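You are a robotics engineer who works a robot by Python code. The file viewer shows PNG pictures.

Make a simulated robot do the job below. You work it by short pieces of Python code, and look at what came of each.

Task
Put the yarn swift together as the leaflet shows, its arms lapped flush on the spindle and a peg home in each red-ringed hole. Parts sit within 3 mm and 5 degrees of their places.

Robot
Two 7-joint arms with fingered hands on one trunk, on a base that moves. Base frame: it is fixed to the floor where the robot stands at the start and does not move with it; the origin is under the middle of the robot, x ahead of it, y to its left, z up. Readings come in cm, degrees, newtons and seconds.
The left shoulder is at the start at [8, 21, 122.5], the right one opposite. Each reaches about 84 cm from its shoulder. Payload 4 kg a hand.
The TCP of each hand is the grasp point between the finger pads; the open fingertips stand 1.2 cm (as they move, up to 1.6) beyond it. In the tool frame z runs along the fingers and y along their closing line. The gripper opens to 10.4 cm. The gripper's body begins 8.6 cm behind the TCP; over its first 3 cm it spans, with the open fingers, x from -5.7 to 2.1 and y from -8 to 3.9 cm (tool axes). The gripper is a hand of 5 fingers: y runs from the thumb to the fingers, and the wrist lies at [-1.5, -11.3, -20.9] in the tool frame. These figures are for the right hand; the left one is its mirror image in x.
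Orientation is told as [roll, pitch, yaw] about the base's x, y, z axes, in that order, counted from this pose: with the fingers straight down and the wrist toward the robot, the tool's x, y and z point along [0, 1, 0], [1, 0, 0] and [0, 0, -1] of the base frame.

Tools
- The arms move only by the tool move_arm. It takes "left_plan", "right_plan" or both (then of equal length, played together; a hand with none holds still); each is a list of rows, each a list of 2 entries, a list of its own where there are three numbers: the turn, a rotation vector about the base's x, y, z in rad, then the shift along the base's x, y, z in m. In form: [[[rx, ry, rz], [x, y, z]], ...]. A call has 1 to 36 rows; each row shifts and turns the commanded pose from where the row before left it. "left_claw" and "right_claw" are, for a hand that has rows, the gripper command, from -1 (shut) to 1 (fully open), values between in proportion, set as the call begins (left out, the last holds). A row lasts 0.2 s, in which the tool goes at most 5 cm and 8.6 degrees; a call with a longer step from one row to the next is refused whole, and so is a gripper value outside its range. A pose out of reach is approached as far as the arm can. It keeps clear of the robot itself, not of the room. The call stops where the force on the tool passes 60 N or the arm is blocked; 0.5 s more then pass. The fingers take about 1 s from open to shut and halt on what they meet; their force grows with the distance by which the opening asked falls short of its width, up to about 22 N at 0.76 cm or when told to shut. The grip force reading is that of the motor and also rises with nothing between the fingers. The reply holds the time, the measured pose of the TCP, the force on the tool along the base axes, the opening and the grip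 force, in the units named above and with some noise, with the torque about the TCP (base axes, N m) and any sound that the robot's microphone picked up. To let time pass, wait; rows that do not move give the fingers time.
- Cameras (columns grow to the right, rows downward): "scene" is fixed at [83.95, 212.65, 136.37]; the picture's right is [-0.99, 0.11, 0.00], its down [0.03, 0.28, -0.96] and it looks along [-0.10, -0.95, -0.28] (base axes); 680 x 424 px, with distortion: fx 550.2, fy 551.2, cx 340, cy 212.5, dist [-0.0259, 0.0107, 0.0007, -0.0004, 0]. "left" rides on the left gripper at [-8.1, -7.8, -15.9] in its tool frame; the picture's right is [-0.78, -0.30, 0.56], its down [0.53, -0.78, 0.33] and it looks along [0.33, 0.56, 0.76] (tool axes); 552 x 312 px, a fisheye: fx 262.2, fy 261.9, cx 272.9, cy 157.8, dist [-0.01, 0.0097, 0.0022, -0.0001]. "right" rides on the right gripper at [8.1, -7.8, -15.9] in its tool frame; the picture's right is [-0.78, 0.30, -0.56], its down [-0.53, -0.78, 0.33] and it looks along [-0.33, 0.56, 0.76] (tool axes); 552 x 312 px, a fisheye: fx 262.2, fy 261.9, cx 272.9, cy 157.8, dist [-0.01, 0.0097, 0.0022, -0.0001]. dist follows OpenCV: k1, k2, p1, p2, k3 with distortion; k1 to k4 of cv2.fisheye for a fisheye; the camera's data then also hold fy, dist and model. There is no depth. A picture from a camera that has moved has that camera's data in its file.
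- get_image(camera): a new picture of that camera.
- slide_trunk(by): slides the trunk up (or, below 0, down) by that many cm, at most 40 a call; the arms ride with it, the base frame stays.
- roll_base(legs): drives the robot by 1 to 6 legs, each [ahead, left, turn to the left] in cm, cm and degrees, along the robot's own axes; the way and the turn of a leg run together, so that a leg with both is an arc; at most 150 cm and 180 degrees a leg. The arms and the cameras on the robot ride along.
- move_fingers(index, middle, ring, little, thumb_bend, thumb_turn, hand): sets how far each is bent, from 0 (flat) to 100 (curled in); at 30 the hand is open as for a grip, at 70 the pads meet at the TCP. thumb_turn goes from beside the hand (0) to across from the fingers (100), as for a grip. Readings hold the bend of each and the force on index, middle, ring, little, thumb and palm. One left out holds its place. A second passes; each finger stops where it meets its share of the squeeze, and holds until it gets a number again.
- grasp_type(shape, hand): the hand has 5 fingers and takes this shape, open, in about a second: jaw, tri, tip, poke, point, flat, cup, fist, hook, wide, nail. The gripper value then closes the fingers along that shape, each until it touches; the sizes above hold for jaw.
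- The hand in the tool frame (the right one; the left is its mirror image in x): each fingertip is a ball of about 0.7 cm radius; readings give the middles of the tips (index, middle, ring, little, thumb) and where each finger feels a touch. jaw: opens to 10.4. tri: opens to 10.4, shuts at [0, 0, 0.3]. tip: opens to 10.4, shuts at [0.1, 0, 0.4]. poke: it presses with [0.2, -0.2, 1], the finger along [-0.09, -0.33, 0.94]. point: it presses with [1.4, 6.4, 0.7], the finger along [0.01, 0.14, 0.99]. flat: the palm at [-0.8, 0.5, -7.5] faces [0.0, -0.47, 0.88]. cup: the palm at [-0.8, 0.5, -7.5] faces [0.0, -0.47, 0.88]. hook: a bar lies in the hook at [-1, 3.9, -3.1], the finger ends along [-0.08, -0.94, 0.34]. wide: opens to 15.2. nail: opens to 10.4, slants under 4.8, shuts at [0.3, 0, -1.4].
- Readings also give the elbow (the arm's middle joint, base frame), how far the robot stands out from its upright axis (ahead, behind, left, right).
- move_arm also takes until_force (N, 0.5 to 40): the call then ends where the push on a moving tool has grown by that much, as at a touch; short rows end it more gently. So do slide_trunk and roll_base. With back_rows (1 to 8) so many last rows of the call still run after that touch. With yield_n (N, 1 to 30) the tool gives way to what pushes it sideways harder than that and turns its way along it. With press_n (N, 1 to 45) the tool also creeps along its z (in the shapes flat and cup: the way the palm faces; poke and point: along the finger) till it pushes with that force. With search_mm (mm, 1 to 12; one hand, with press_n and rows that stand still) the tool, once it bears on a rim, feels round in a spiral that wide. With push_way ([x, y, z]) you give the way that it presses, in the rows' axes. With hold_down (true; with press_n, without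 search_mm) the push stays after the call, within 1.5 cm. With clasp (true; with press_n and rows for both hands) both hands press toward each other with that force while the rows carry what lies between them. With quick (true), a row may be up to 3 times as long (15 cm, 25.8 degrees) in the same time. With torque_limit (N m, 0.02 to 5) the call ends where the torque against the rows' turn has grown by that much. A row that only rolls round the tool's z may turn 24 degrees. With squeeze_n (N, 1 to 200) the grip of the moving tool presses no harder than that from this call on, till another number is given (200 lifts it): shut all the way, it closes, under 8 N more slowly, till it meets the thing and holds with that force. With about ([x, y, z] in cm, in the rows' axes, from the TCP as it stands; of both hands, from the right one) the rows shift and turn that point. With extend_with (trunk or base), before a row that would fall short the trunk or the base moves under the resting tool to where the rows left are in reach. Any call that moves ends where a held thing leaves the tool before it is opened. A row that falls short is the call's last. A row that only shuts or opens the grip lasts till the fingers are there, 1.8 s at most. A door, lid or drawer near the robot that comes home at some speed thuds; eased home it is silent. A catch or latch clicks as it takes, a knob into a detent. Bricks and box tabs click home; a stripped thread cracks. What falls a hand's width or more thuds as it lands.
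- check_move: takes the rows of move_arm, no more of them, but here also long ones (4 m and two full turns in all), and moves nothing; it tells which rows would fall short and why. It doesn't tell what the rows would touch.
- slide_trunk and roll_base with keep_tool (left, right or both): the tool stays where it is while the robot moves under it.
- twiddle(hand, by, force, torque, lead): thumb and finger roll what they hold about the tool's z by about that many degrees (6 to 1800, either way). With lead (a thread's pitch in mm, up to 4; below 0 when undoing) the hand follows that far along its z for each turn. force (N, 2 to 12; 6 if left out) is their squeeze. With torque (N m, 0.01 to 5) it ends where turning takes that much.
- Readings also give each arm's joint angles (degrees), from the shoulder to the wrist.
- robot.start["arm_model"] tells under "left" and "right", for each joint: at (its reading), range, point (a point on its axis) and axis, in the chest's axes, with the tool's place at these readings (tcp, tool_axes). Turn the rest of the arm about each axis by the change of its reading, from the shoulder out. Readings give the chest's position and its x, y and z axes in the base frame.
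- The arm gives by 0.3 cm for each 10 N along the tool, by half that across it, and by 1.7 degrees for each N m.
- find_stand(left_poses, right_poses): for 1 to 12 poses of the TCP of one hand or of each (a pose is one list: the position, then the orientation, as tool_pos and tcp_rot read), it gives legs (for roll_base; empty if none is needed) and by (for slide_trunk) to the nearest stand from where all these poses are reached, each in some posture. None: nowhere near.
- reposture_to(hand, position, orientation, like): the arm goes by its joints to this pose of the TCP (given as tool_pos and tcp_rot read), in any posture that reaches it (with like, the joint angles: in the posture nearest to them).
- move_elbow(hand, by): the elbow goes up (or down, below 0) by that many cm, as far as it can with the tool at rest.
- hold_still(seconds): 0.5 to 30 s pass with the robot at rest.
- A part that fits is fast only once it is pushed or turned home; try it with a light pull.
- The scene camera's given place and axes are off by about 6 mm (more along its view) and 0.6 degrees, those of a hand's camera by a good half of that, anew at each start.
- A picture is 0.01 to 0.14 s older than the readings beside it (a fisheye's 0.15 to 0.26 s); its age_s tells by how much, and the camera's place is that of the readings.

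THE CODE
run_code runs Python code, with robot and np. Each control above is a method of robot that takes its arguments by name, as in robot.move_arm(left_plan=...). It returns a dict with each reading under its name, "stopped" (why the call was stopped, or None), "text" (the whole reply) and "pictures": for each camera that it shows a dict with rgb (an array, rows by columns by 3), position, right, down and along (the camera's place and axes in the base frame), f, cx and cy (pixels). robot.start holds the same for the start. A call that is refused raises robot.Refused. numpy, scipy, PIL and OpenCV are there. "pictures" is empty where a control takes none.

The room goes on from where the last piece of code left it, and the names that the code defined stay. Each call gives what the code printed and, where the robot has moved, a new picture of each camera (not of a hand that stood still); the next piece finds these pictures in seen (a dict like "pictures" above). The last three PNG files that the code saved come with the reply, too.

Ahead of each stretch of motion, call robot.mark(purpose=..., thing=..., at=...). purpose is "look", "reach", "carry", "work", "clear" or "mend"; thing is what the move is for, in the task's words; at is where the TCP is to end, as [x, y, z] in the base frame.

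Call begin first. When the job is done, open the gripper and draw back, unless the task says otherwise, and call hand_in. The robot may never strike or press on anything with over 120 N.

Request:
begin()

```text
The code runs in /workdir/runs/start0.
t: 0.0
left_tool_pos: [40.68, 34.64, 110.58]
left_tcp_rot: [-0.2, 0.1, 0.0]
left_ft_force: [0.7, 0.6, 0.8]
left_torque: [0.0, 0.02, -0.01]
left_finger_gap: 10.36
left_finger_force: 0.0
left_shape: jaw
left_bend: [30.0, 30.0, 30.0, 30.0, 30.0, 97.0]
left_finger forces: [0.0, 0.0, 0.0, 0.1, 0.1, 0.0]
left_fingertips: [[-0.63, 5.86, 0.28], [1.05, 5.9, 0.4], [2.83, 6.0, 0.0], [4.33, 5.67, -1.94], [0.03, -5.87, 0.18]]
left_joint angles: [66.0, 58.0, -33.9, 118.3, 57.5, -115.4, 13.7]
left_elbow: [17.14, 44.18, 104.89]
right_tool_pos: [53.62, -4.79, 117.18]
right_tcp_rot: [-0.1, 0.1, 0.1]
right_ft_force: [-0.3, 0.3, 1.3]
right_torque: [0.01, -0.04, 0.01]
right_finger_gap: 10.39
right_finger_force: 0.1
right_shape: jaw
right_bend: [30.0, 30.0, 30.0, 30.0, 30.0, 97.0]
right_finger forces: [0.0, 0.1, 0.0, 0.0, 0.0, 0.0]
right_fingertips: [[0.56, 5.82, 0.32], [-1.12, 5.85, 0.34], [-2.82, 5.92, 0.02], [-4.25, 5.67, -1.88], [-0.03, -5.95, 0.21]]
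right_joint angles: [-37.6, 70.9, 19.1, 88.8, -37.0, -115.4, -3.7]
right_elbow: [29.83, -3.75, 110.99]
trunk travel left (down, up): [-60.0, 24.0]
robot x, y, heading: [0.25, -0.35, -0.1]
stands out: [61.2, 27.0, 51.1, 29.9]
chest position: [0.31, 0.25, 122.45]
chest axes: [[1.0, 0.0, -0.0025], [0.0, 1.0, -0.0014], [0.0025, 0.0014, 1.0]]
at 0 s; pictures: scene, right, left
```

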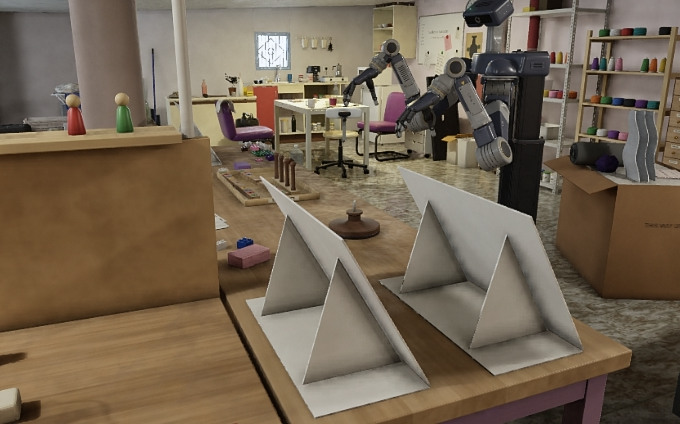

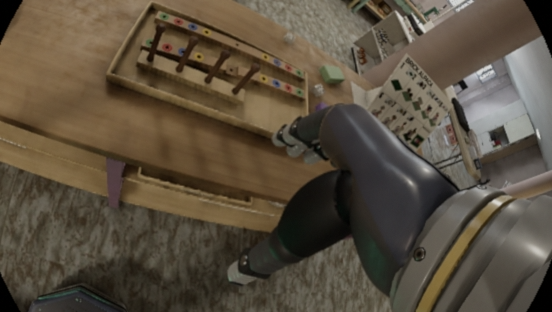

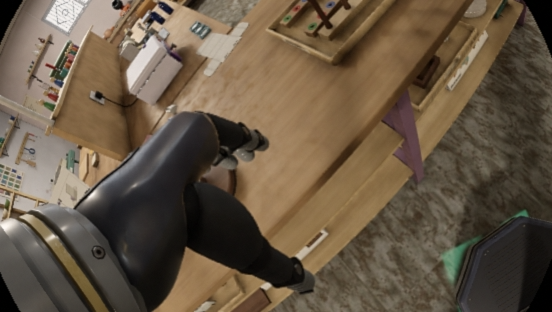

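```python
from PIL import Image
import cv2, os
print(robot.start.keys())
P=robot.start['pictures']
for k,v in P.items():
    print(k,{a:(b if a!='rgb' else b.shape) for a,b in v.items()})
def save(img,name,s=1,box=None):
    im=Image.fromarray(img)
    if box: im=im.crop(box)
    im=im.resize((int(im.width*s),int(im.height*s)),Image.LANCZOS)
    im.save(name)
save(P['scene']['rgb'],'scene0.png',4,(180,120,480,300))
save(P['right']['rgb'],'r0.png',3)
save(P['left']['rgb'],'l0.png',3)
print(robot.start['arm_model'])
print(os.getcwd(), os.listdir('.'))
```

```text
dict_keys(['stopped', 'text', 't', 'left_tool_pos', 'left_tcp_rot', 'left_ft_force', 'left_torque', 'left_finger_gap', 'left_finger_force', 'left_shape', 'left_bend', 'left_finger forces', 'left_fingertips', 'left_joint angles', 'left_elbow', 'right_tool_pos', 'right_tcp_rot', 'right_ft_force', 'right_torque', 'right_finger_gap', 'right_finger_force', 'right_shape', 'right_bend', 'right_finger forces', 'right_fingertips', 'right_joint angles', 'right_elbow', 'trunk travel left (down, up)', 'robot x, y, heading', 'stands out', 'chest position', 'chest axes', 'pictures', 'arm_model'])
scene {'position': array([ 83.95, 212.65, 136.37]), 'right': array([-0.9942,  0.1079,  0.    ]), 'down': array([ 0.0306,  0.282 , -0.9589]), 'along': array([-0.1034, -0.9533, -0.2837]), 'f': 550.2, 'cx': 340.0, 'cy': 212.5, 'fy': 551.2, 'dist': array([-0.0259,  0.0107,  0.0007, -0.0004,  0.    ]), 'model': 'radial', 'age_s': 0.042, 'rgb': (424, 680, 3)}
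right {'position': array([ 45.79,   3.47, 132.98]), 'right': array([ 0.2978, -0.7752,  0.5571]), 'down': array([-0.7774, -0.5356, -0.3298]), 'along': array([ 0.5541, -0.3349, -0.7621]), 'f': 262.2, 'cx': 272.9, 'cy': 157.8, 'fy': 261.9, 'dist': array([-0.01  ,  0.0097,  0.0022, -0.0001]), 'model': 'fisheye', 'age_s': 0.221, 'rgb': (312, 552, 3)}
left {'position': array([ 32.84,  26.48, 126.39]), 'right': array([-0.2972, -0.7759, -0.5565]), 'down': array([-0.7775,  0.535 , -0.3307]), 'along': array([ 0.5542,  0.3344, -0.7622]), 'f': 262.2, 'cx': 272.9, 'cy': 157.8, 'fy': 261.9, 'dist': array([-0.01  ,  0.0097,  0.0022, -0.0001]), 'model': 'fisheye', 'age_s': 0.231, 'rgb': (312, 552, 3)}
{'left': {'at': [65.98, 58.0, -33.89, 118.31, 57.46, -115.38, 13.65], 'range': [[-107.0, 107.0], [-66.0, 124.0], [-147.0, 147.0], [2.0, 147.0], [-164.0, 164.0], [-115.0, 115.0], [-172.0, 172.0]], 'point': [[7.68, 20.81, 7.06], [7.7, 20.82, 0.06], [10.82, 27.8, -4.69], [16.72, 43.74, -17.19], [19.69, 40.15, -8.56], [28.66, 35.77, 9.22], [32.9, 35.77, 3.65]], 'axis': [[-0.0025, -0.0014, 1.0], [0.9134, -0.4071, 0.0017], [-0.3465, -0.7754, 0.528], [0.6391, -0.6071, -0.4721], [-0.4401, 0.2147, -0.8719], [-0.188, -0.9715, -0.1444], [-0.6046, -0.0014, 0.7965]], 'slides': [False, False, False, False, False, False, False], 'tcp': [40.08, 34.3, -11.66], 'tool_axes': [[0.0, 1.0, 0.0017], [1.0, 0.0, 0.0035], [0.0035, 0.0017, -1.0]]}, 'right': {'at': [-37.64, 70.93, 19.13, 88.81, -37.04, -115.44, -3.73], 'range': [[-107.0, 107.0], [-66.0, 124.0], [-147.0, 147.0], [2.0, 147.0], [-164.0, 164.0], [-115.0, 115.0], [-172.0, 172.0]], 'point': [[7.68, -21.19, 7.0], [7.7, -21.18, 0.0], [14.44, -15.98, -2.92], [29.29, -3.7, -11.51], [32.21, -5.44, -2.31], [41.54, -6.66, 15.79], [45.78, -6.66, 10.21]], 'axis': [[0.0025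, 0.0014, -1.0], [0.6108, -0.7918, 0.0004], [0.7492, 0.5777, -0.324], [0.4931, -0.813, -0.3096], [0.4578, -0.0602, 0.887], [-0.0522, -0.9978, -0.0408], [0.6049, 0.001, -0.7963]], 'slides': [False, False, False, False, False, False, False], 'tcp': [52.97, -5.14, -5.09], 'tool_axes': [[0.0003, 1.0, 0.0014], [1.0, -0.0003, 0.0039], [0.0039, 0.0014, -1.0]]}}
/workdir/runs/start0 ['now.json', '.link', '.new', '.mark', '.shown', 'l0.png', 'scene0.png', 'printed.txt', 'pics', 'r0.png']
at 0 s; pictures: scene0.png, r0.png, l0.png
```

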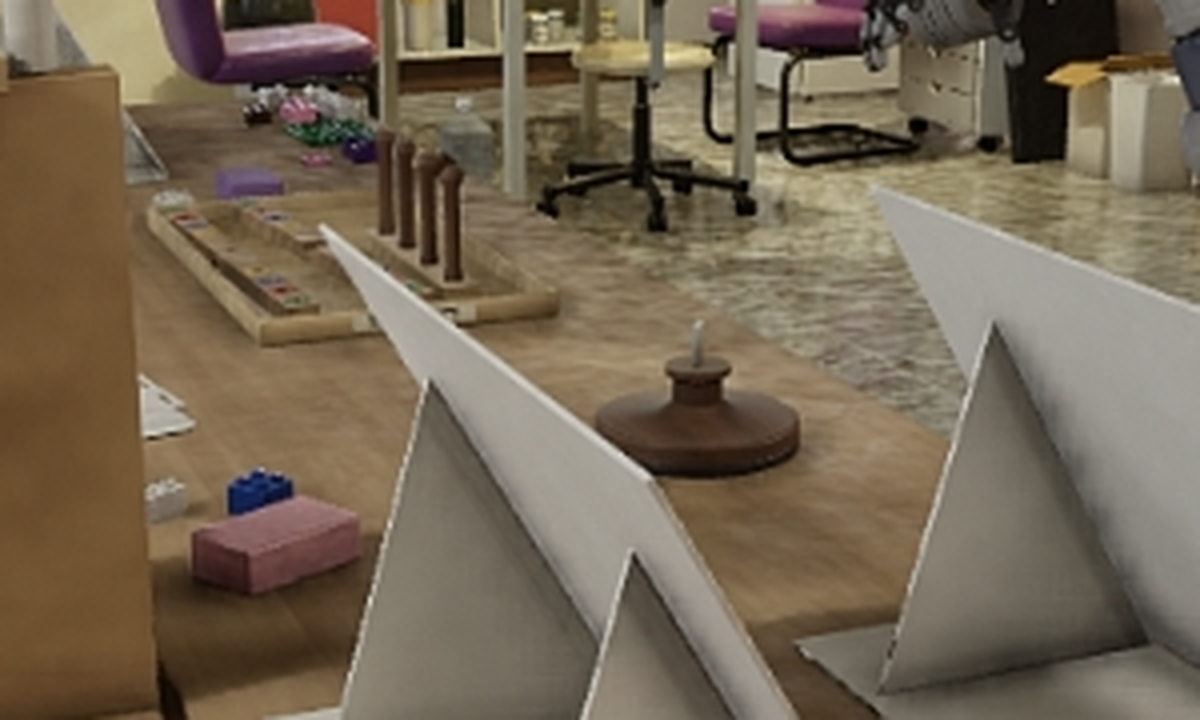

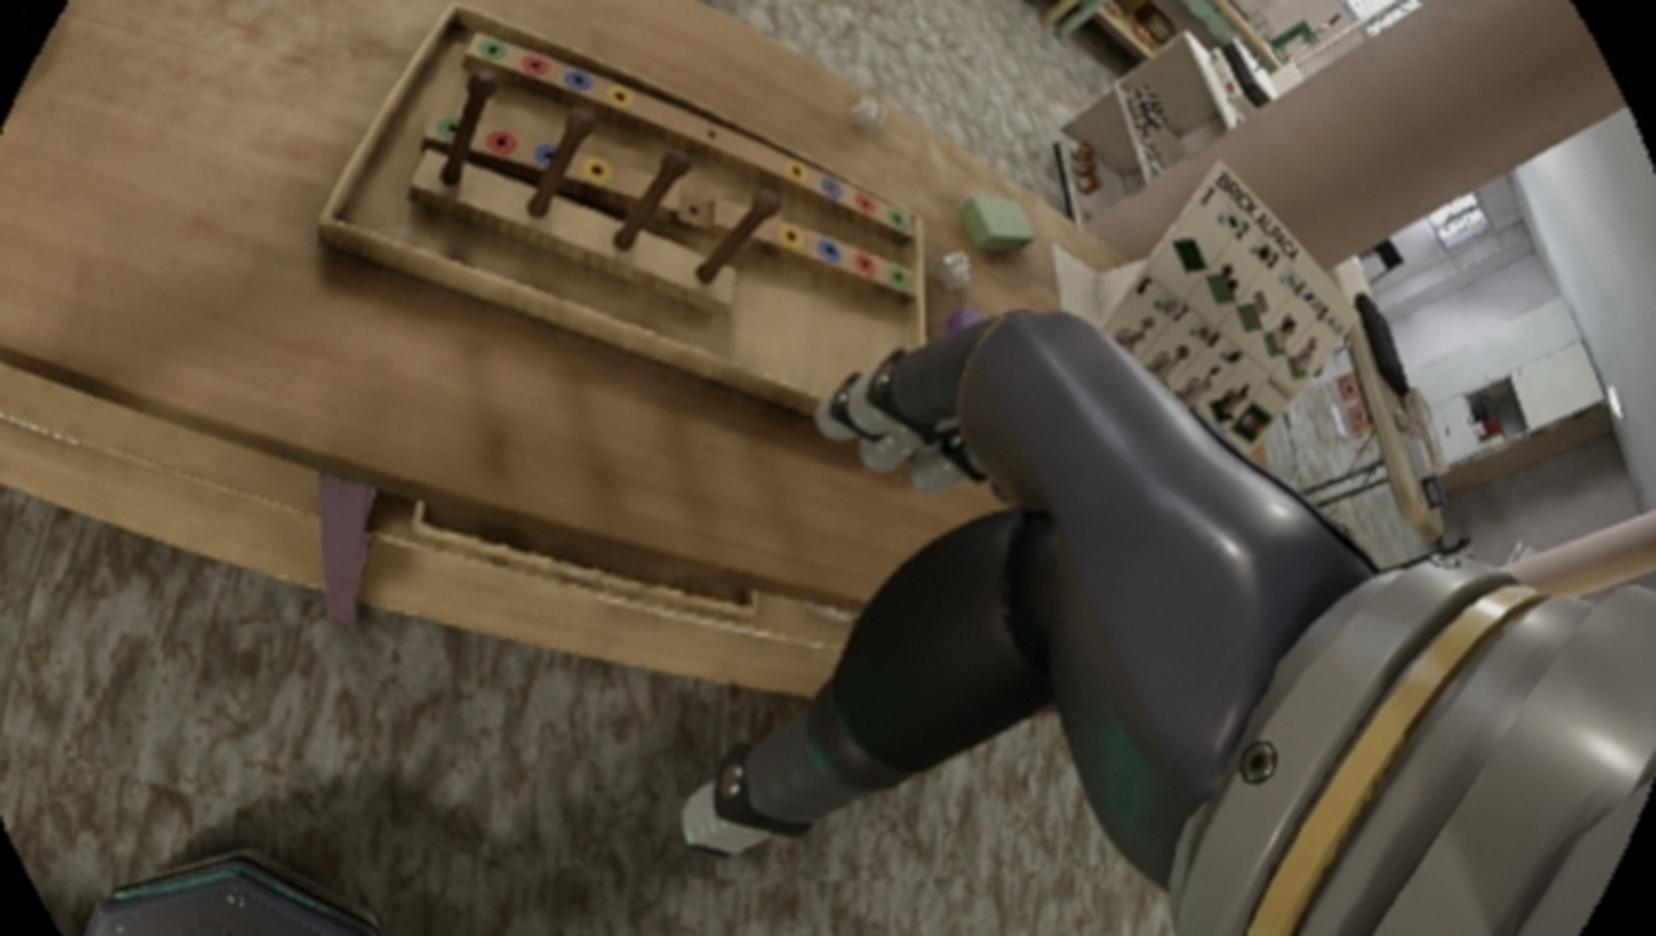

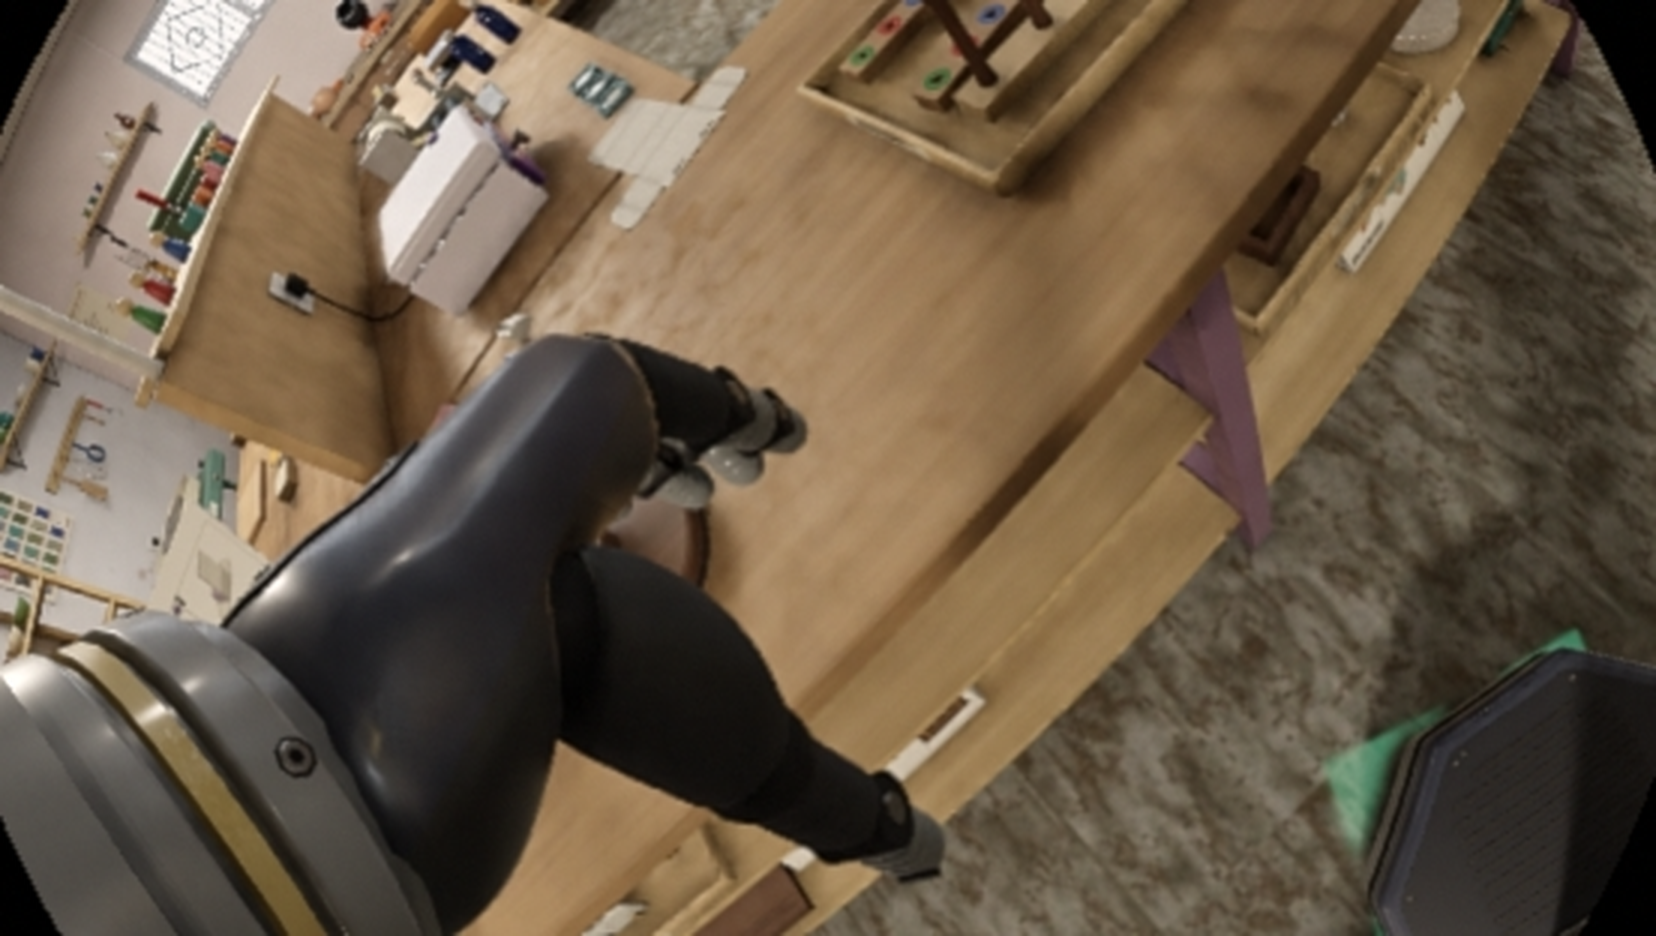

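```python
from scipy.spatial.transform import Rotation as Rot
from scipy.optimize import least_squares
np.set_printoptions(precision=2,suppress=True,linewidth=160)
def camR(c): return np.array([c['right'],c['down'],c['along']],float)
def K(c): return np.array([[c['f'],0,c['cx']],[0,c.get('fy',c['f']),c['cy']],[0,0,1.]])
def ray(c,uv):
    uv=np.array(uv,float).reshape(-1,1,2)
    if c['model']=='fisheye':
        x=(uv[:,0,0]-c['cx'])/c['f']; y=(uv[:,0,1]-c['cy'])/c['fy']
        td=np.hypot(x,y); th=td.copy(); k=c['dist']
        for i in range(20):
            th=td/(1+k[0]*th**2+k[1]*th**4+k[2]*th**6+k[3]*th**8)
        s=np.sin(th)/np.maximum(td,1e-9)
        d=np.stack([x*s,y*s,np.cos(th)],1)
    else:
        n=cv2.undistortPoints(uv,K(c),np.array(c['dist'],float)).reshape(-1,2)
        d=np.c_[n,np.ones(len(n))]
    d=d@camR(c); d/=np.linalg.norm(d,axis=1)[:,None]
    return d if len(d)>1 else d[0]
def proj(c,X):
    X=np.array(X,float); one=X.ndim==1; X=X.reshape(-1,3)
    p=(X-c['position'])@camR(c).T
    if c['model']=='fisheye':
        r=np.hypot(p[:,0],p[:,1]); th=np.arctan2(r,p[:,2]); k=c['dist']
        td=th*(1+k[0]*th**2+k[1]*th**4+k[2]*th**6+k[3]*th**8)
        s=td/np.maximum(r,1e-9)
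        uv=np.stack([c['cx']+c['f']*p[:,0]*s,c['cy']+c['fy']*p[:,1]*s],1)
    else:
        uv=cv2.projectPoints(p.reshape(-1,1,3),np.zeros(3),np.zeros(3),K(c),np.array(c['dist'],float))[0].reshape(-1,2)
    return uv[0] if one else uv
def onz(c,uv,z):
    d=ray(c,uv); o=np.array(c['position'])
    t=(z-o[2])/d[...,2]
    return o+d*np.array(t)[...,None]
def tri(obs):
    A=np.zeros((3,3));b=np.zeros(3)
    for c,uv in obs:
        d=ray(c,uv);M=np.eye(3)-np.outer(d,d);A+=M;b+=M@c['position']
    X=np.linalg.solve(A,b)
    return X,[np.round(proj(c,X)-uv,1) for c,uv in obs]
S0,R0,L0=P['scene'],P['right'],P['left']
def sc(u,v): return (180+(u+.5)/4-.5,120+(v+.5)/4-.5)
def h3(u,v): return ((u+.5)/3-.5,(v+.5)/3-.5)
print('tray near-left corner top',tri([(S0,sc(557,292)),(R0,h3(324,218)),(L0,h3(997,180))]))
print('tray far-left corner top',tri([(S0,sc(262,322)),(R0,h3(455,8)),(L0,h3(803,88))]))
print('green far',tri([(S0,sc(297,300)),(R0,h3(492,49)),(L0,h3(862,55))]))
print('green near',tri([(R0,h3(450,128)),(L0,h3(937,79))]))
print('peg1 base',tri([(S0,sc(453,280)),(R0,h3(451,180)),(L0,h3(987,79))]))
print('peg1 top',tri([(S0,sc(451,172)),(R0,h3(484,85))]))
print('peg4 top',tri([(S0,sc(385,135)),(R0,h3(768,202))]))
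print('peg4 base',tri([(S0,sc(386,234)),(R0,h3(707,275))]))
```

```text
tray near-left corner top (array([71.84, 23.29, 88.3 ]), [array([-2.5, -1.8]), array([-2.1,  2.5]), array([0.7, 2.1])])
tray far-left corner top (array([96.84, 30.8 , 88.22]), [array([-1.2, -1.6]), array([-0.2, -0.2]), array([1.4, 1.9])])
green far (array([94.27, 24.78, 88.68]), [array([-1.5, -2. ]), array([-0.5,  0.5]), array([1.3, 2.2])])
green near (array([84.28, 21.39, 89.48]), [array([ 0.1, -0.7]), array([0.6, 0.2])])
peg1 base (array([80.72, 18.61, 88.54]), [array([-1.9, -1.9]), array([-1.2,  0.3]), array([2.1, 2.8])])
peg1 top (array([80.37, 18.47, 98.03]), [array([-1.1, -0.9]), array([-1.9,  2. ])])
peg4 top (array([86.37, -0.85, 98.18]), [array([-1.2, -1.4]), array([-2.5,  2.4])])
peg4 base (array([86.73, -1.09, 88.3 ]), [array([-1.6, -1.4]), array([-2.5,  2.5])])
at 0 s; pictures: none, as the robot has not moved
```

```python
def ortho(c,z,x0,x1,y0,y1,ppc=10,name=None,grid=5):
    # picture: up = +x, left = +y
    xs=np.arange(x1,x0,-1/ppc); ys=np.arange(y1,y0,-1/ppc)
    Y,X=np.meshgrid(ys,xs)
    pts=np.stack([X,Y,np.full_like(X,z)],-1).reshape(-1,3)
    uv=proj(c,pts).astype(np.float32).reshape(X.shape+(2,))
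    img=cv2.remap(c['rgb'],uv[...,0],uv[...,1],cv2.INTER_CUBIC)
    if grid:
        img=img.copy()
        for x in np.arange(np.ceil(x0/grid)*grid,x1,grid):
            v=int(round((x1-x)*ppc)); cv2.line(img,(0,v),(10,v),(255,255,0),1); cv2.putText(img,'%g'%x,(12,v+4),0,0.4,(255,255,0),1)
            for y in np.arange(np.ceil(y0/grid)*grid,y1,grid):
                cv2.circle(img,(int(round((y1-y)*ppc)),v),1,(0,255,255),-1)
        for y in np.arange(np.ceil(y0/grid)*grid,y1,grid):
            u=int(round((y1-y)*ppc)); cv2.line(img,(u,0),(u,10),(255,255,0),1); cv2.putText(img,'%g'%y,(u-8,22),0,0.4,(255,255,0),1)
    if name: Image.fromarray(img).save(name)
    return img
a=ortho(S0,86,20,130,-50,170,6,'o_s.png',10)
a=ortho(R0,86,20,130,-50,170,6,'o_r.png',10)
a=ortho(L0,86,20,130,-50,170,6,'o_l.png',10)
for uv in [(354,238),(354,222),(318,417),(429,385),(246,300),(494,375),(582,350),(380,281),(631,352)]:
    print(uv,onz(S0,uv,86))
```

```text
(354, 238) [64.41 68.71 86.  ]
(354, 222) [62.45 53.99 86.  ]
(318, 417) [ 79.84 145.58  86.  ]
(429, 385) [ 61.97 139.64  86.  ]
(246, 300) [ 92.21 105.57  86.  ]
(494, 375) [ 50.77 138.12  86.  ]
(582, 350) [ 32.47 132.43  86.  ]
(380, 281) [62.46 98.83 86.  ]
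(631, 352) [ 24.26 134.06  86.  ]
at 0 s; pictures: o_s.png, o_r.png, o_l.png
```

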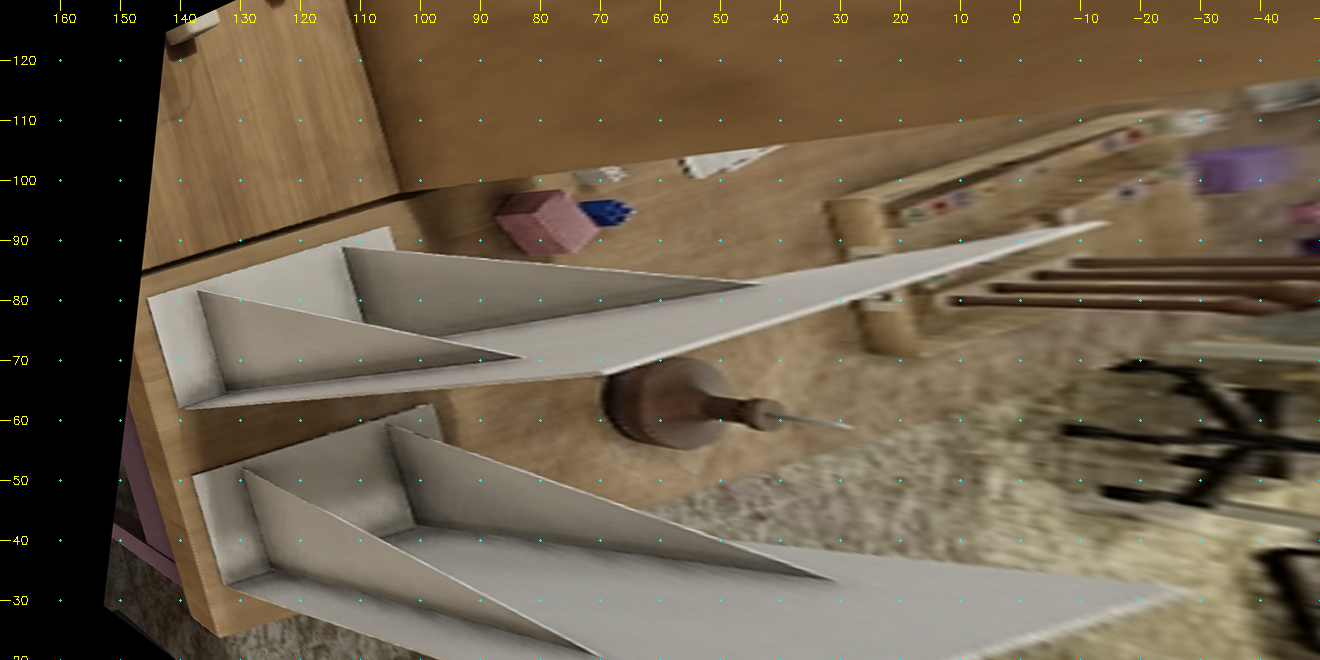

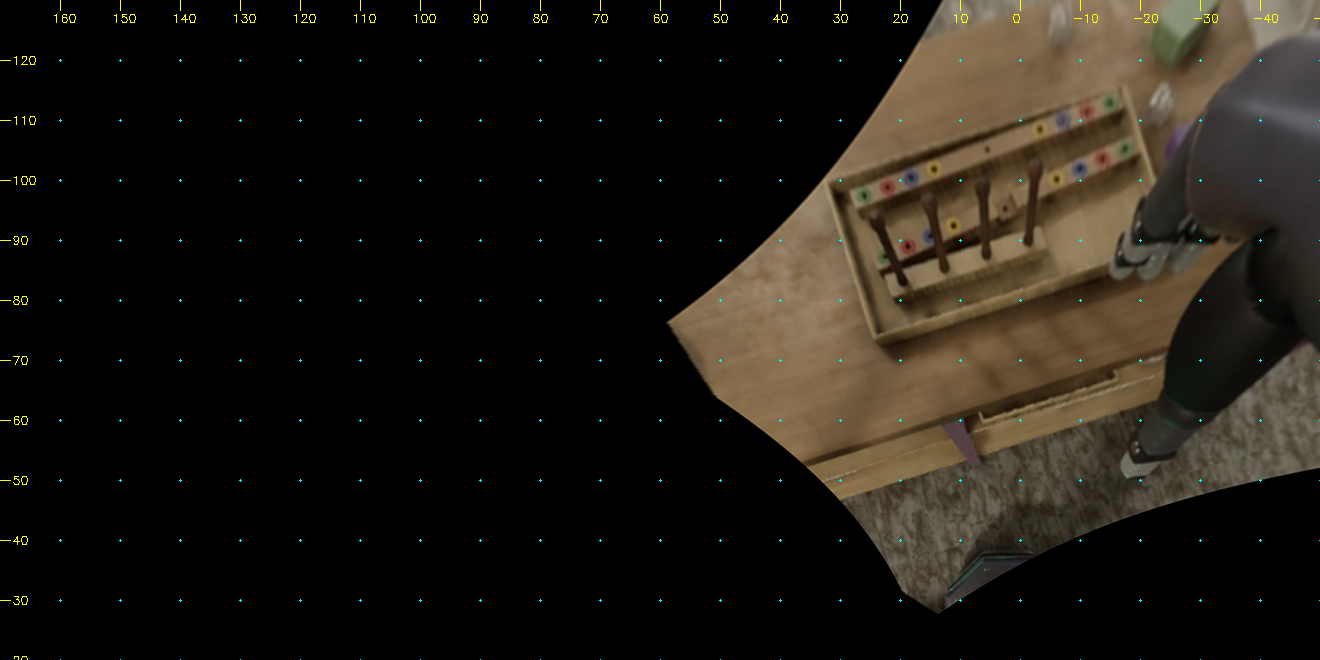

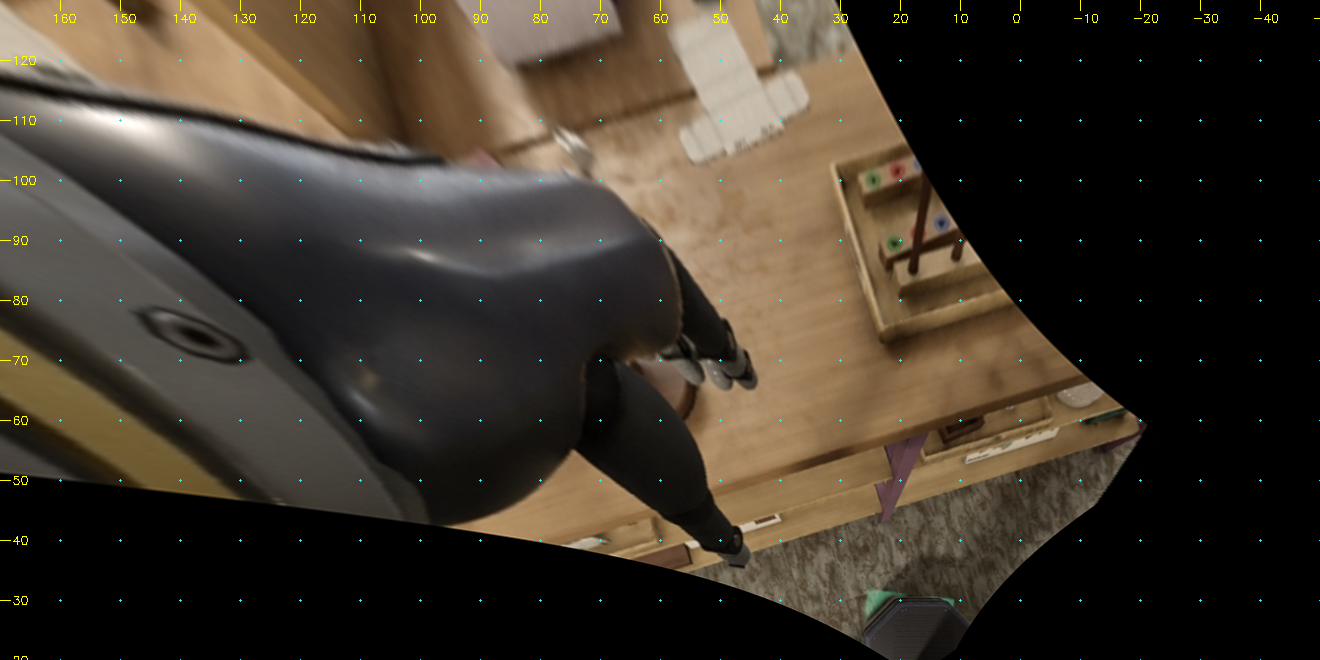

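```python
th=np.radians(16.5); U=np.array([np.cos(th),np.sin(th),0]); V=np.array([-np.sin(th),np.cos(th),0]); Z=np.array([0,0,1.])
def T(u,v,z): return u*U+v*V+z*Z
def uvz(X): X=np.array(X,float); return np.stack([X@U,X@V,X@Z],-1)
def onplane(c,uv,p0,n):
    d=ray(c,uv); o=np.array(c['position']); t=((p0-o)@n)/(d@n); return o+d*np.array(t)[...,None]
for uv in [(318,417),(429,385),(246,300),(494,375),(582,350),(380,281),(631,352)]:
    print(uv,uvz(onz(S0,uv,86)))
print('rear top near',uvz(onplane(S0,(343,239),onz(S0,(429,385),86),V)))
print('rear top far',uvz(onplane(S0,(261,177),onz(S0,(246,300),86),V)))
print('front top near',uvz(onplane(S0,(531,216),onz(S0,(582,350),86),V)))
print('front top far',uvz(onplane(S0,(399,167),onz(S0,(380,281),86),V)))
print('left cam leaflet corner', uvz(onplane(L0,h3(195,487),T(108,0,0),U)))
# average several stills for less grain
def avg(cam,n=6):
    ims=[robot.get_image(camera=cam) for i in range(n)]
    ps=[i['pictures'][cam] if 'pictures' in i else i for i in ims]
    c=dict(ps[-1]); c['rgb']=np.mean([p['rgb'].astype(float) for p in ps],0).round().astype(np.uint8)
    for k in ['position','right','down','along']: c[k]=np.mean([p[k] for p in ps],0)
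    return c
r=robot.get_image(camera='scene'); print(r.keys())
S0=avg('scene');R0=avg('right');L0=avg('left')
print(R0['position'],P['right']['position'])
save(L0['rgb'],'l0z.png',8,(30,140,130,220))
save(R0['rgb'],'r0z.png',6,(100,0,330,140))
save(S0['rgb'],'s0z.png',8,(210,140,390,250))
```

```text
(318, 417) [117.9  116.91  86.  ]
(429, 385) [ 99.07 116.29  86.  ]
(246, 300) [118.39  75.04  86.  ]
(494, 375) [ 87.9  118.01  86.  ]
(582, 350) [ 68.74 117.75  86.  ]
(380, 281) [87.96 77.03 86.  ]
(631, 352) [ 61.34 121.65  86.  ]
rear top near [113.8  116.29 112.2 ]
rear top far [114.07  75.04 112.02]
front top near [ 83.42 117.75 112.26]
front top far [ 83.96  77.03 112.01]
left cam leaflet corner [108.    68.06 114.13]
dict_keys(['stopped', 'text', 'taken', 'pictures'])
[ 45.79   3.47 132.98] [ 45.79   3.47 132.98]
at 0 s; pictures: l0z.png, r0z.png, s0z.png
```

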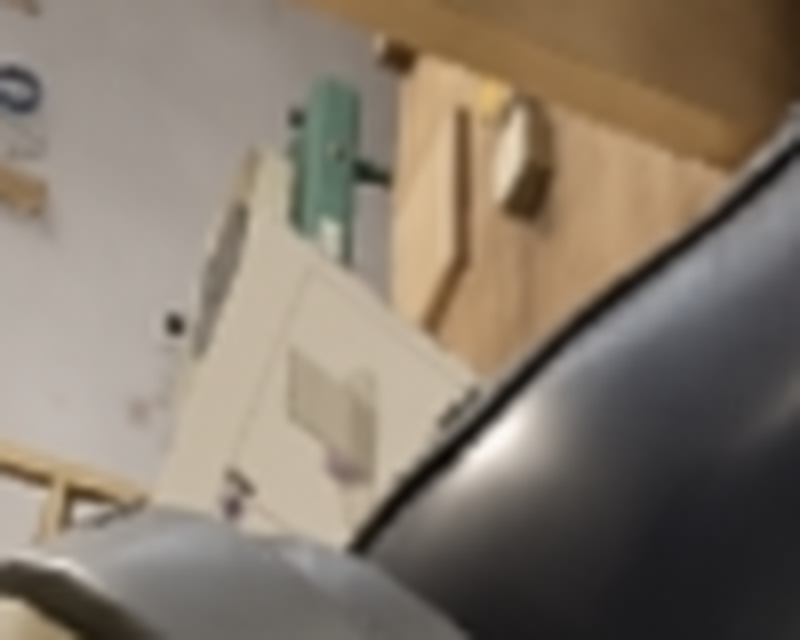

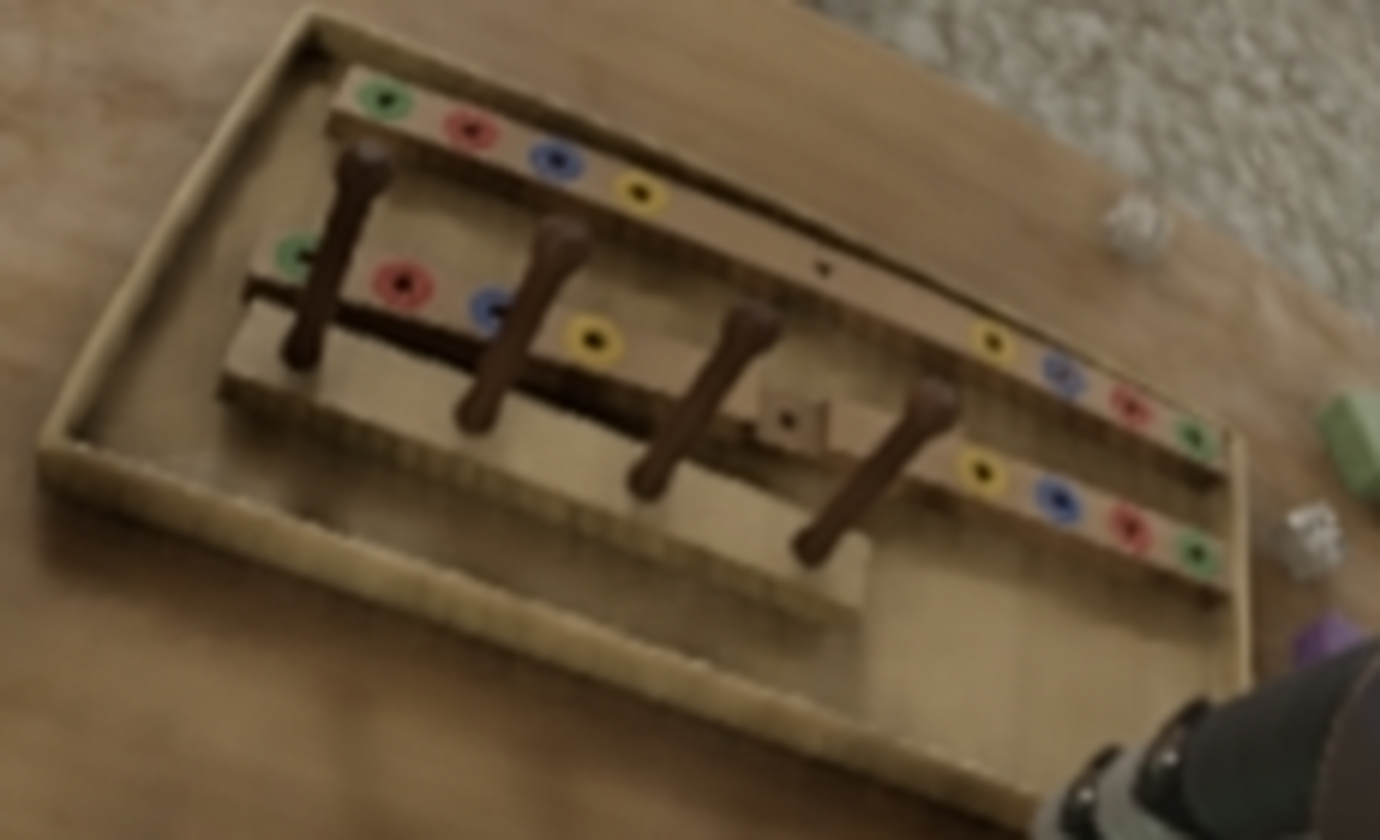

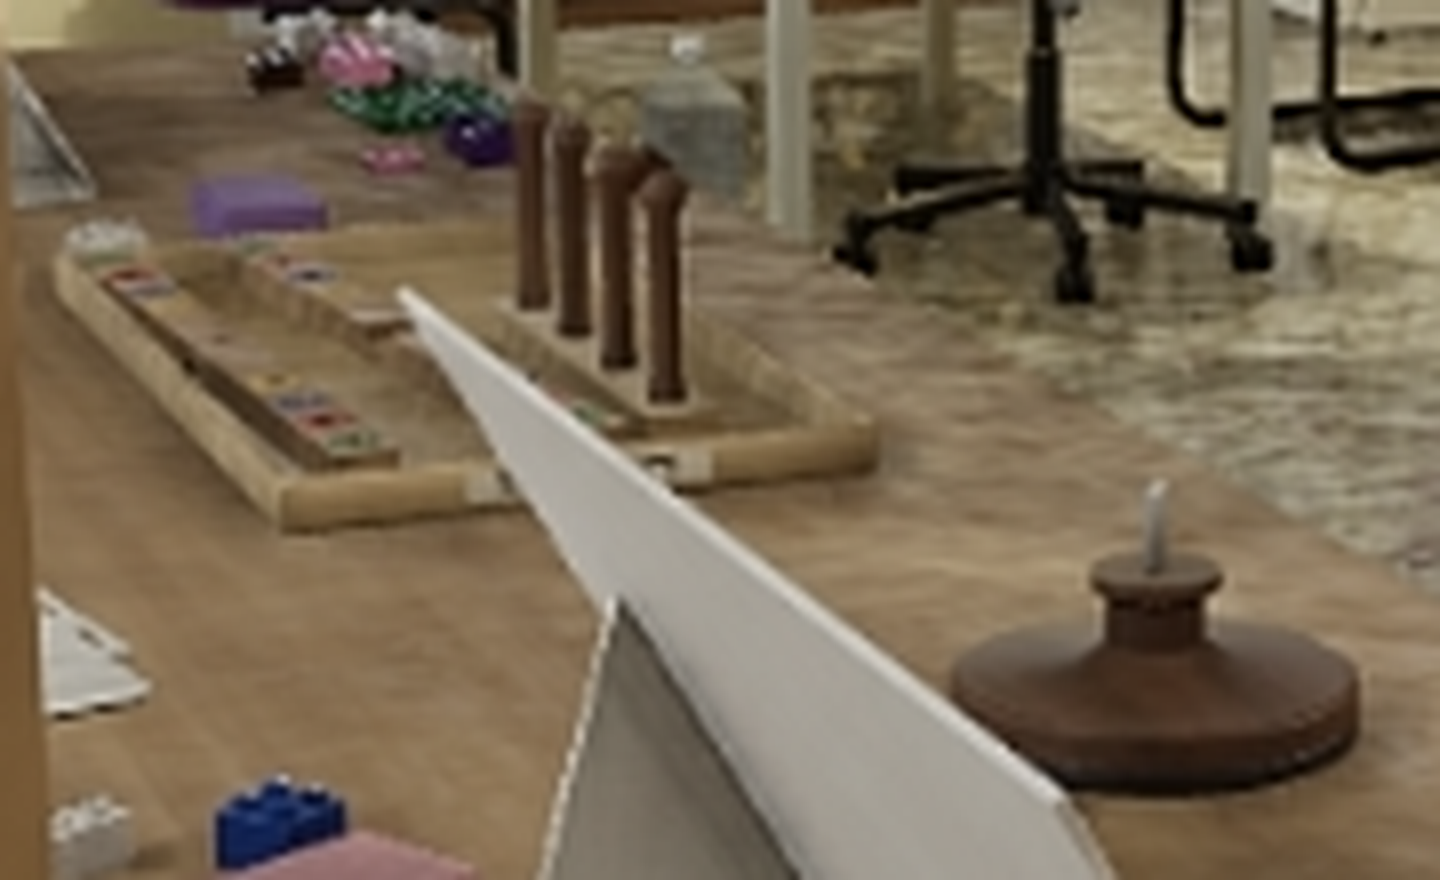

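```python
AM=robot.start['arm_model']
R_home=np.array([[0,1,0],[1,0,0],[0,0,-1.]]).T  # columns: tool x,y,z
def rpy2R(rpy): return Rot.from_euler('xyz',rpy,degrees=True).as_matrix()@R_home
def R2rpy(R): return Rot.from_matrix(R@R_home.T).as_euler('xyz',degrees=True)
def rod(a,t):
    a=np.array(a,float);a=a/np.linalg.norm(a);Kk=np.array([[0,-a[2],a[1]],[a[2],0,-a[0]],[-a[1],a[0],0]])
    return np.eye(3)+np.sin(t)*Kk+(1-np.cos(t))*Kk@Kk
def fk(hand,q,full=False):
    m=AM[hand];Rr=np.eye(3);t=np.zeros(3);pts=[];axs=[]
    for i in range(7):
        p=np.array(m['point'][i]);pts.append(Rr@p+t);axs.append(Rr@np.array(m['axis'][i]))
        Ri=rod(m['axis'][i],np.radians(q[i]-m['at'][i]))
        t=Rr@(p-Ri@p)+t;Rr=Rr@Ri
    pos=Rr@np.array(m['tcp'])+t;Rt=Rr@np.array(m['tool_axes']).T
    return (pos,Rt,np.array(pts),np.array(axs)) if full else (pos,Rt)
def ik(hand,pos,R,stand,q0=None,it=80):
    # stand=(x,y,heading,chest z)
    Rb=rod(Z,np.radians(stand[2]));p=Rb.T@(np.array(pos)-[stand[0],stand[1],stand[3]]);Rg=Rb.T@R
    m=AM[hand];lo,hi=np.array(m['range']).T;q=np.array(m['at'] if q0 is None else q0,float)
    for k in range(it):
        a,Rt,pts,axs=fk(hand,q,True)
        e=np.r_[p-a,20*Rot.from_matrix(Rg@Rt.T).as_rotvec()]
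        if np.linalg.norm(e)<0.02:break
        J=np.r_[np.cross(axs,a-pts).T,20*axs.T]
        ee=e*min(1,8/np.linalg.norm(e))
        dq=np.degrees(J.T@np.linalg.solve(J@J.T+4*np.eye(6),ee))
        blk=((q<=lo+2)&(dq<0))|((q>=hi-2)&(dq>0))
        if blk.any():
            J[:,blk]=0;dq=np.degrees(J.T@np.linalg.solve(J@J.T+4*np.eye(6),ee))
        q=np.clip(q+dq,lo+2,hi-2)
    return q,np.linalg.norm(e),(Rb@pts.T).T+[stand[0],stand[1],stand[3]]
for h in ['left','right']:
    pt=np.array(AM[h]['point']);print(h,np.linalg.norm(pt[3]-pt[1]),np.linalg.norm(pt[5]-pt[3]))
def Rt_(yaw=0,pitch=0,roll=0): return rpy2R([roll,pitch,16.5+yaw])
for su,sv in [(28,12),(28,18),(30,22)]:
    s=T(su,sv,0);stand=(s[0],s[1],16.5,122.5)
    print('stand',su,sv)
    for nm,h,p,R in [('near arm','right',T(90,-29,88),Rt_()),('far arm','right',T(98.4,-28,88),Rt_()),
      ('spindle0','right',T(78,36,95),Rt_()),('spindle45','right',T(81,37,95),Rt_(45)),('spindle90','right',T(83,40.5,95),Rt_(90)),('spindle-45','right',T(75,37,95),Rt_(-45)),
      ('peg1','right',T(82.7,-5,96),Rt_()),('L spindle','left',T(78,45,95),Rt_()),('L peg1','left',T(82.7,-5,96),Rt_(-45)),('L peg4','left',T(82.7,-26,96),Rt_(-45))]:
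        q,e,pts=ik(h,p,R,stand);print('  ',nm,round(e,2),q.round(),uvz(pts[3]).round())
```

```text
left 30.07073826828999 30.059484360181568
right 30.069230119841777 30.068490151652107
stand 28 12
   near arm 0.0 [  6.  50.  43.  60.  -7. -73. -44.] [ 58. -10. 102.]
   far arm 0.0 [ 12.  64.  38.  30. -13. -57. -37.] [ 62. -13. 108.]
   spindle0 0.0 [-61.  61.  15.  45. -41. -80.  48.] [ 48.  13. 106.]
   spindle45 0.0 [-51.  61.  19.  46. -12. -68.  -8.] [ 51.  11. 106.]
   spindle90 1.72 [-39.  81.  22.   4.  10. -61. -61.] [ 58.  10. 116.]
   spindle-45 1.06 [-61.  82.  19.   4. -55. -93. 105.] [ 49.  17. 116.]
   peg1 0.0 [-31.  37.  36.  98. -17. -91. -12.] [49.  0. 98.]
   L spindle 0.0 [ 63.  38. -52. 102.  33. -86.   3.] [42. 49. 98.]
   L peg1 0.01 [-10.  66. -59.  61.  43. -67.  16.] [ 63.  30. 109.]
   L peg4 3.11 [-50.  82. -55.   4.  47. -42.  12.] [ 56.  11. 117.]
stand 28 18
   near arm 0.0 [ 15.  56.  43.  50.  -7. -71. -50.] [ 59.  -8. 104.]
   far arm 0.01 [ 23.  72.  38.  12. -13. -51. -41.] [ 62. -13. 112.]
   spindle0 0.0 [-60.  52.  17.  63. -39. -84.  39.] [ 47.  17. 103.]
   spindle45 0.01 [-50.  54.  22.  61.  -9. -75. -15.] [ 50.  15. 103.]
   spindle90 0.01 [-37.  76.  22.  16.  11. -73. -64.] [ 58.  15. 114.]
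   spindle-45 0.01 [ -63.   67.   20.   33.  -56. -102.   90.] [ 47.  21. 109.]
   peg1 0.01 [-24.  38.  39.  98. -13. -92. -22.] [51.  5. 98.]
   L spindle 0.01 [ 57.  37. -56. 107.  28. -88.  13.] [44. 54. 98.]
   L peg1 0.01 [-21.  70. -58.  48.  44. -62.  17.] [ 62.  31. 112.]
   L peg4 6.72 [-53.  81. -55.   4.  44. -36.  18.] [ 55.  16. 117.]
stand 30 22
   near arm 0.0 [ 21.  57.  44.  47.  -6. -72. -55.] [ 61.  -6. 105.]
   far arm 0.02 [ 29.  73.  39.   9. -12. -52. -46.] [ 63. -12. 112.]
   spindle0 0.02 [-61.  45.  18.  76. -38. -89.  35.] [ 47.  18. 100.]
   spindle45 0.0 [-51.  47.  24.  73.  -7. -81. -18.] [ 50.  17. 101.]
   spindle90 0.01 [-39.  65.  23.  40.  12. -85. -64.] [ 58.  18. 108.]
   spindle-45 0.02 [ -65.   57.   19.   53.  -56. -107.   82.] [ 47.  23. 105.]
   peg1 0.02 [-20.  37.  42. 101. -10. -95. -28.] [53.  8. 98.]
   L spindle 0.02 [ 55.  35. -61. 113.  23. -91.  19.] [46. 57. 97.]
   L peg1 0.0 [-28.  72. -59.  42.  43. -61.  20.] [ 64.  31. 113.]
   L peg4 8.44 [-56.  81. -56.   4.  41. -33.  23.] [ 56.  19. 117.]
at 0 s; pictures: none, as the robot has not moved
```

```python
X,e=tri([(R0,h3(340,622)),(L0,h3(1258,545))]);print('leg foot',uvz(X),e)
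X,e=tri([(R0,h3(420,503)),(L0,h3(1256,322))]);print('shelf tray corner',uvz(X),e)
CAMT={}
for h,c in [('left',L0),('right',R0)]:
    Rr=rpy2R(robot.start[h+'_tcp_rot']);p=np.array(robot.start[h+'_tool_pos'])
    CAMT[h]=(Rr.T@(c['position']-p),camR(c)@Rr);print(h,CAMT[h])
def camat(h,pos,R):
    c=dict(L0 if h=='left' else R0);c['position']=np.array(pos)+R@CAMT[h][0];A=CAMT[h][1]@R.T
    c['right'],c['down'],c['along']=A;return c
maskL=np.zeros((312,552),np.uint8)
poly=np.array([(0,655),(130,610),(225,615),(400,460),(540,330),(610,330),(810,400),(810,450),(750,490),(715,520),(715,590),(800,710),(950,820),(950,890),(800,860),(560,750),(520,870),(440,936),(0,936)])/3
cv2.fillPoly(maskL,[poly.astype(np.int32)],1)
yy,xx=np.mgrid[:312,:552];maskL[np.hypot(xx-273,yy-158)>285]=1;maskL[:2]=1;maskL[-2:]=1;maskL[:,:2]=1;maskL[:,-2:]=1
from scipy.ndimage import distance_transform_edt as edt, map_coordinates
sdL=edt(maskL==0)-edt(maskL==1)
def leaf(a,b): return T(68.8+15*b,117.7-41*a,86.3+26*b)
G=np.array([leaf(a,b) for a in np.linspace(0,1,7) for b in np.linspace(0,1,5)])
s=T(29,18,0);stand=(s[0],s[1],16.5,122.5)
res=[]
from scipy.optimize import minimize
def cost(x):
    pos=T(*x[:3]);R=Rt_(x[3],x[4],x[5]);c=camat('left',pos,R);uv=proj(c,G)
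    cl=np.clip(uv,[0,0],[551,311]);d=map_coordinates(sdL,[cl[:,1],cl[:,0]],order=1)-np.linalg.norm(uv-cl,axis=1)
    g=uv.reshape(7,5,2);a=np.linalg.norm(np.diff(g,axis=0),axis=2)/(41/6);b=np.linalg.norm(np.diff(g,axis=1),axis=2)/7.5
    wr=uvz(pos+R@[1.5,-11.3,-20.9]);reach=np.linalg.norm(wr-[36.7,39,122.5])
    return -(a.min()+a.mean()+b.min()+b.mean())/4+0.01*np.sum(np.maximum(0,6-d)**2)+max(0,reach-57)**2+0.2*max(0,x[0]-61)**2+0.2*max(0,100-x[2])**2+2e-5*(x[3]**2+x[4]**2+x[5]**2)
rng=np.random.default_rng(0)
for k in range(8):
    x0=np.array([52,95,105,30,-20,0.])+rng.normal(size=6)*[3,5,3,25,20,20]
    o=minimize(cost,x0,method='Powell',options=dict(maxfev=2500));x=o.x
    q,e,pts=ik('left',T(*x[:3]),Rt_(*x[3:]),stand)
    print(round(o.fun,2),x,round(e,2),q.round(),uvz(camat('left',T(*x[:3]),Rt_(*x[3:]))['position']))
```

```text
leg foot [67.15 -4.33 -5.21] [array([-0.1, -1.2]), array([1. , 0.5])]
shelf tray corner [ 69.65 -11.85  56.11] [array([-0.2,  3.2]), array([-2.7, -1.5])]
left (array([ -8.22,  -7.87, -15.77]), array([[-0.77, -0.3 ,  0.56],
       [ 0.54, -0.78,  0.33],
       [ 0.34,  0.56,  0.76]]))
right (array([  8.25,  -7.84, -15.8 ]), array([[-0.78,  0.3 , -0.56],
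       [-0.53, -0.78,  0.33],
       [-0.33,  0.55,  0.76]]))
-5.67 [ 54.69 101.87 106.73  36.83 -33.49 -16.6 ] 0.02 [ 94.  70.  -5.  29.  73. -73. -60.] [ 43.74  89.47 116.95]
-5.51 [ 57.18 101.83 112.19  27.39 -31.32  -6.82] 0.01 [ 91.  77.  -7.  29.  69. -75. -60.] [ 46.43  89.18 122.3 ]
-5.82 [ 57.88 101.7  108.47  33.59 -30.45 -13.34] 0.01 [ 91.  73.  -7.  29.  69. -72. -57.] [ 47.36  89.48 119.35]
-5.71 [ 55.38  99.83 100.57  46.62 -32.31 -30.47] 0.02 [ 94.  62.  -5.  29.  78. -71. -58.] [ 43.63  88.72 111.37]
-5.03 [ 52.28 100.97 114.91  13.18 -37.82   4.97] 0.02 [ 97.  78.  -4.  29.  76. -82. -75.] [ 39.46  88.16 121.93]
-5.32 [ 58.29  98.24 113.59  24.35 -32.74   0.63] 0.0 [ 92.  67.  -9.  52.  66. -75. -51.] [ 47.99  84.37 122.52]
-5.68 [ 56.    98.87 103.94  53.99 -26.06 -35.41] 0.0 [ 94.  60.  -5.  42.  70. -71. -37.] [ 45.32  88.33 116.31]
-4.75 [ 59.21  86.89 108.93  61.27 -18.33  -9.27] 0.0 [ 91.  47. -23.  97.  28. -83.   9.] [ 57.95  73.01 122.48]
at 0 s; pictures: none, as the robot has not moved
```

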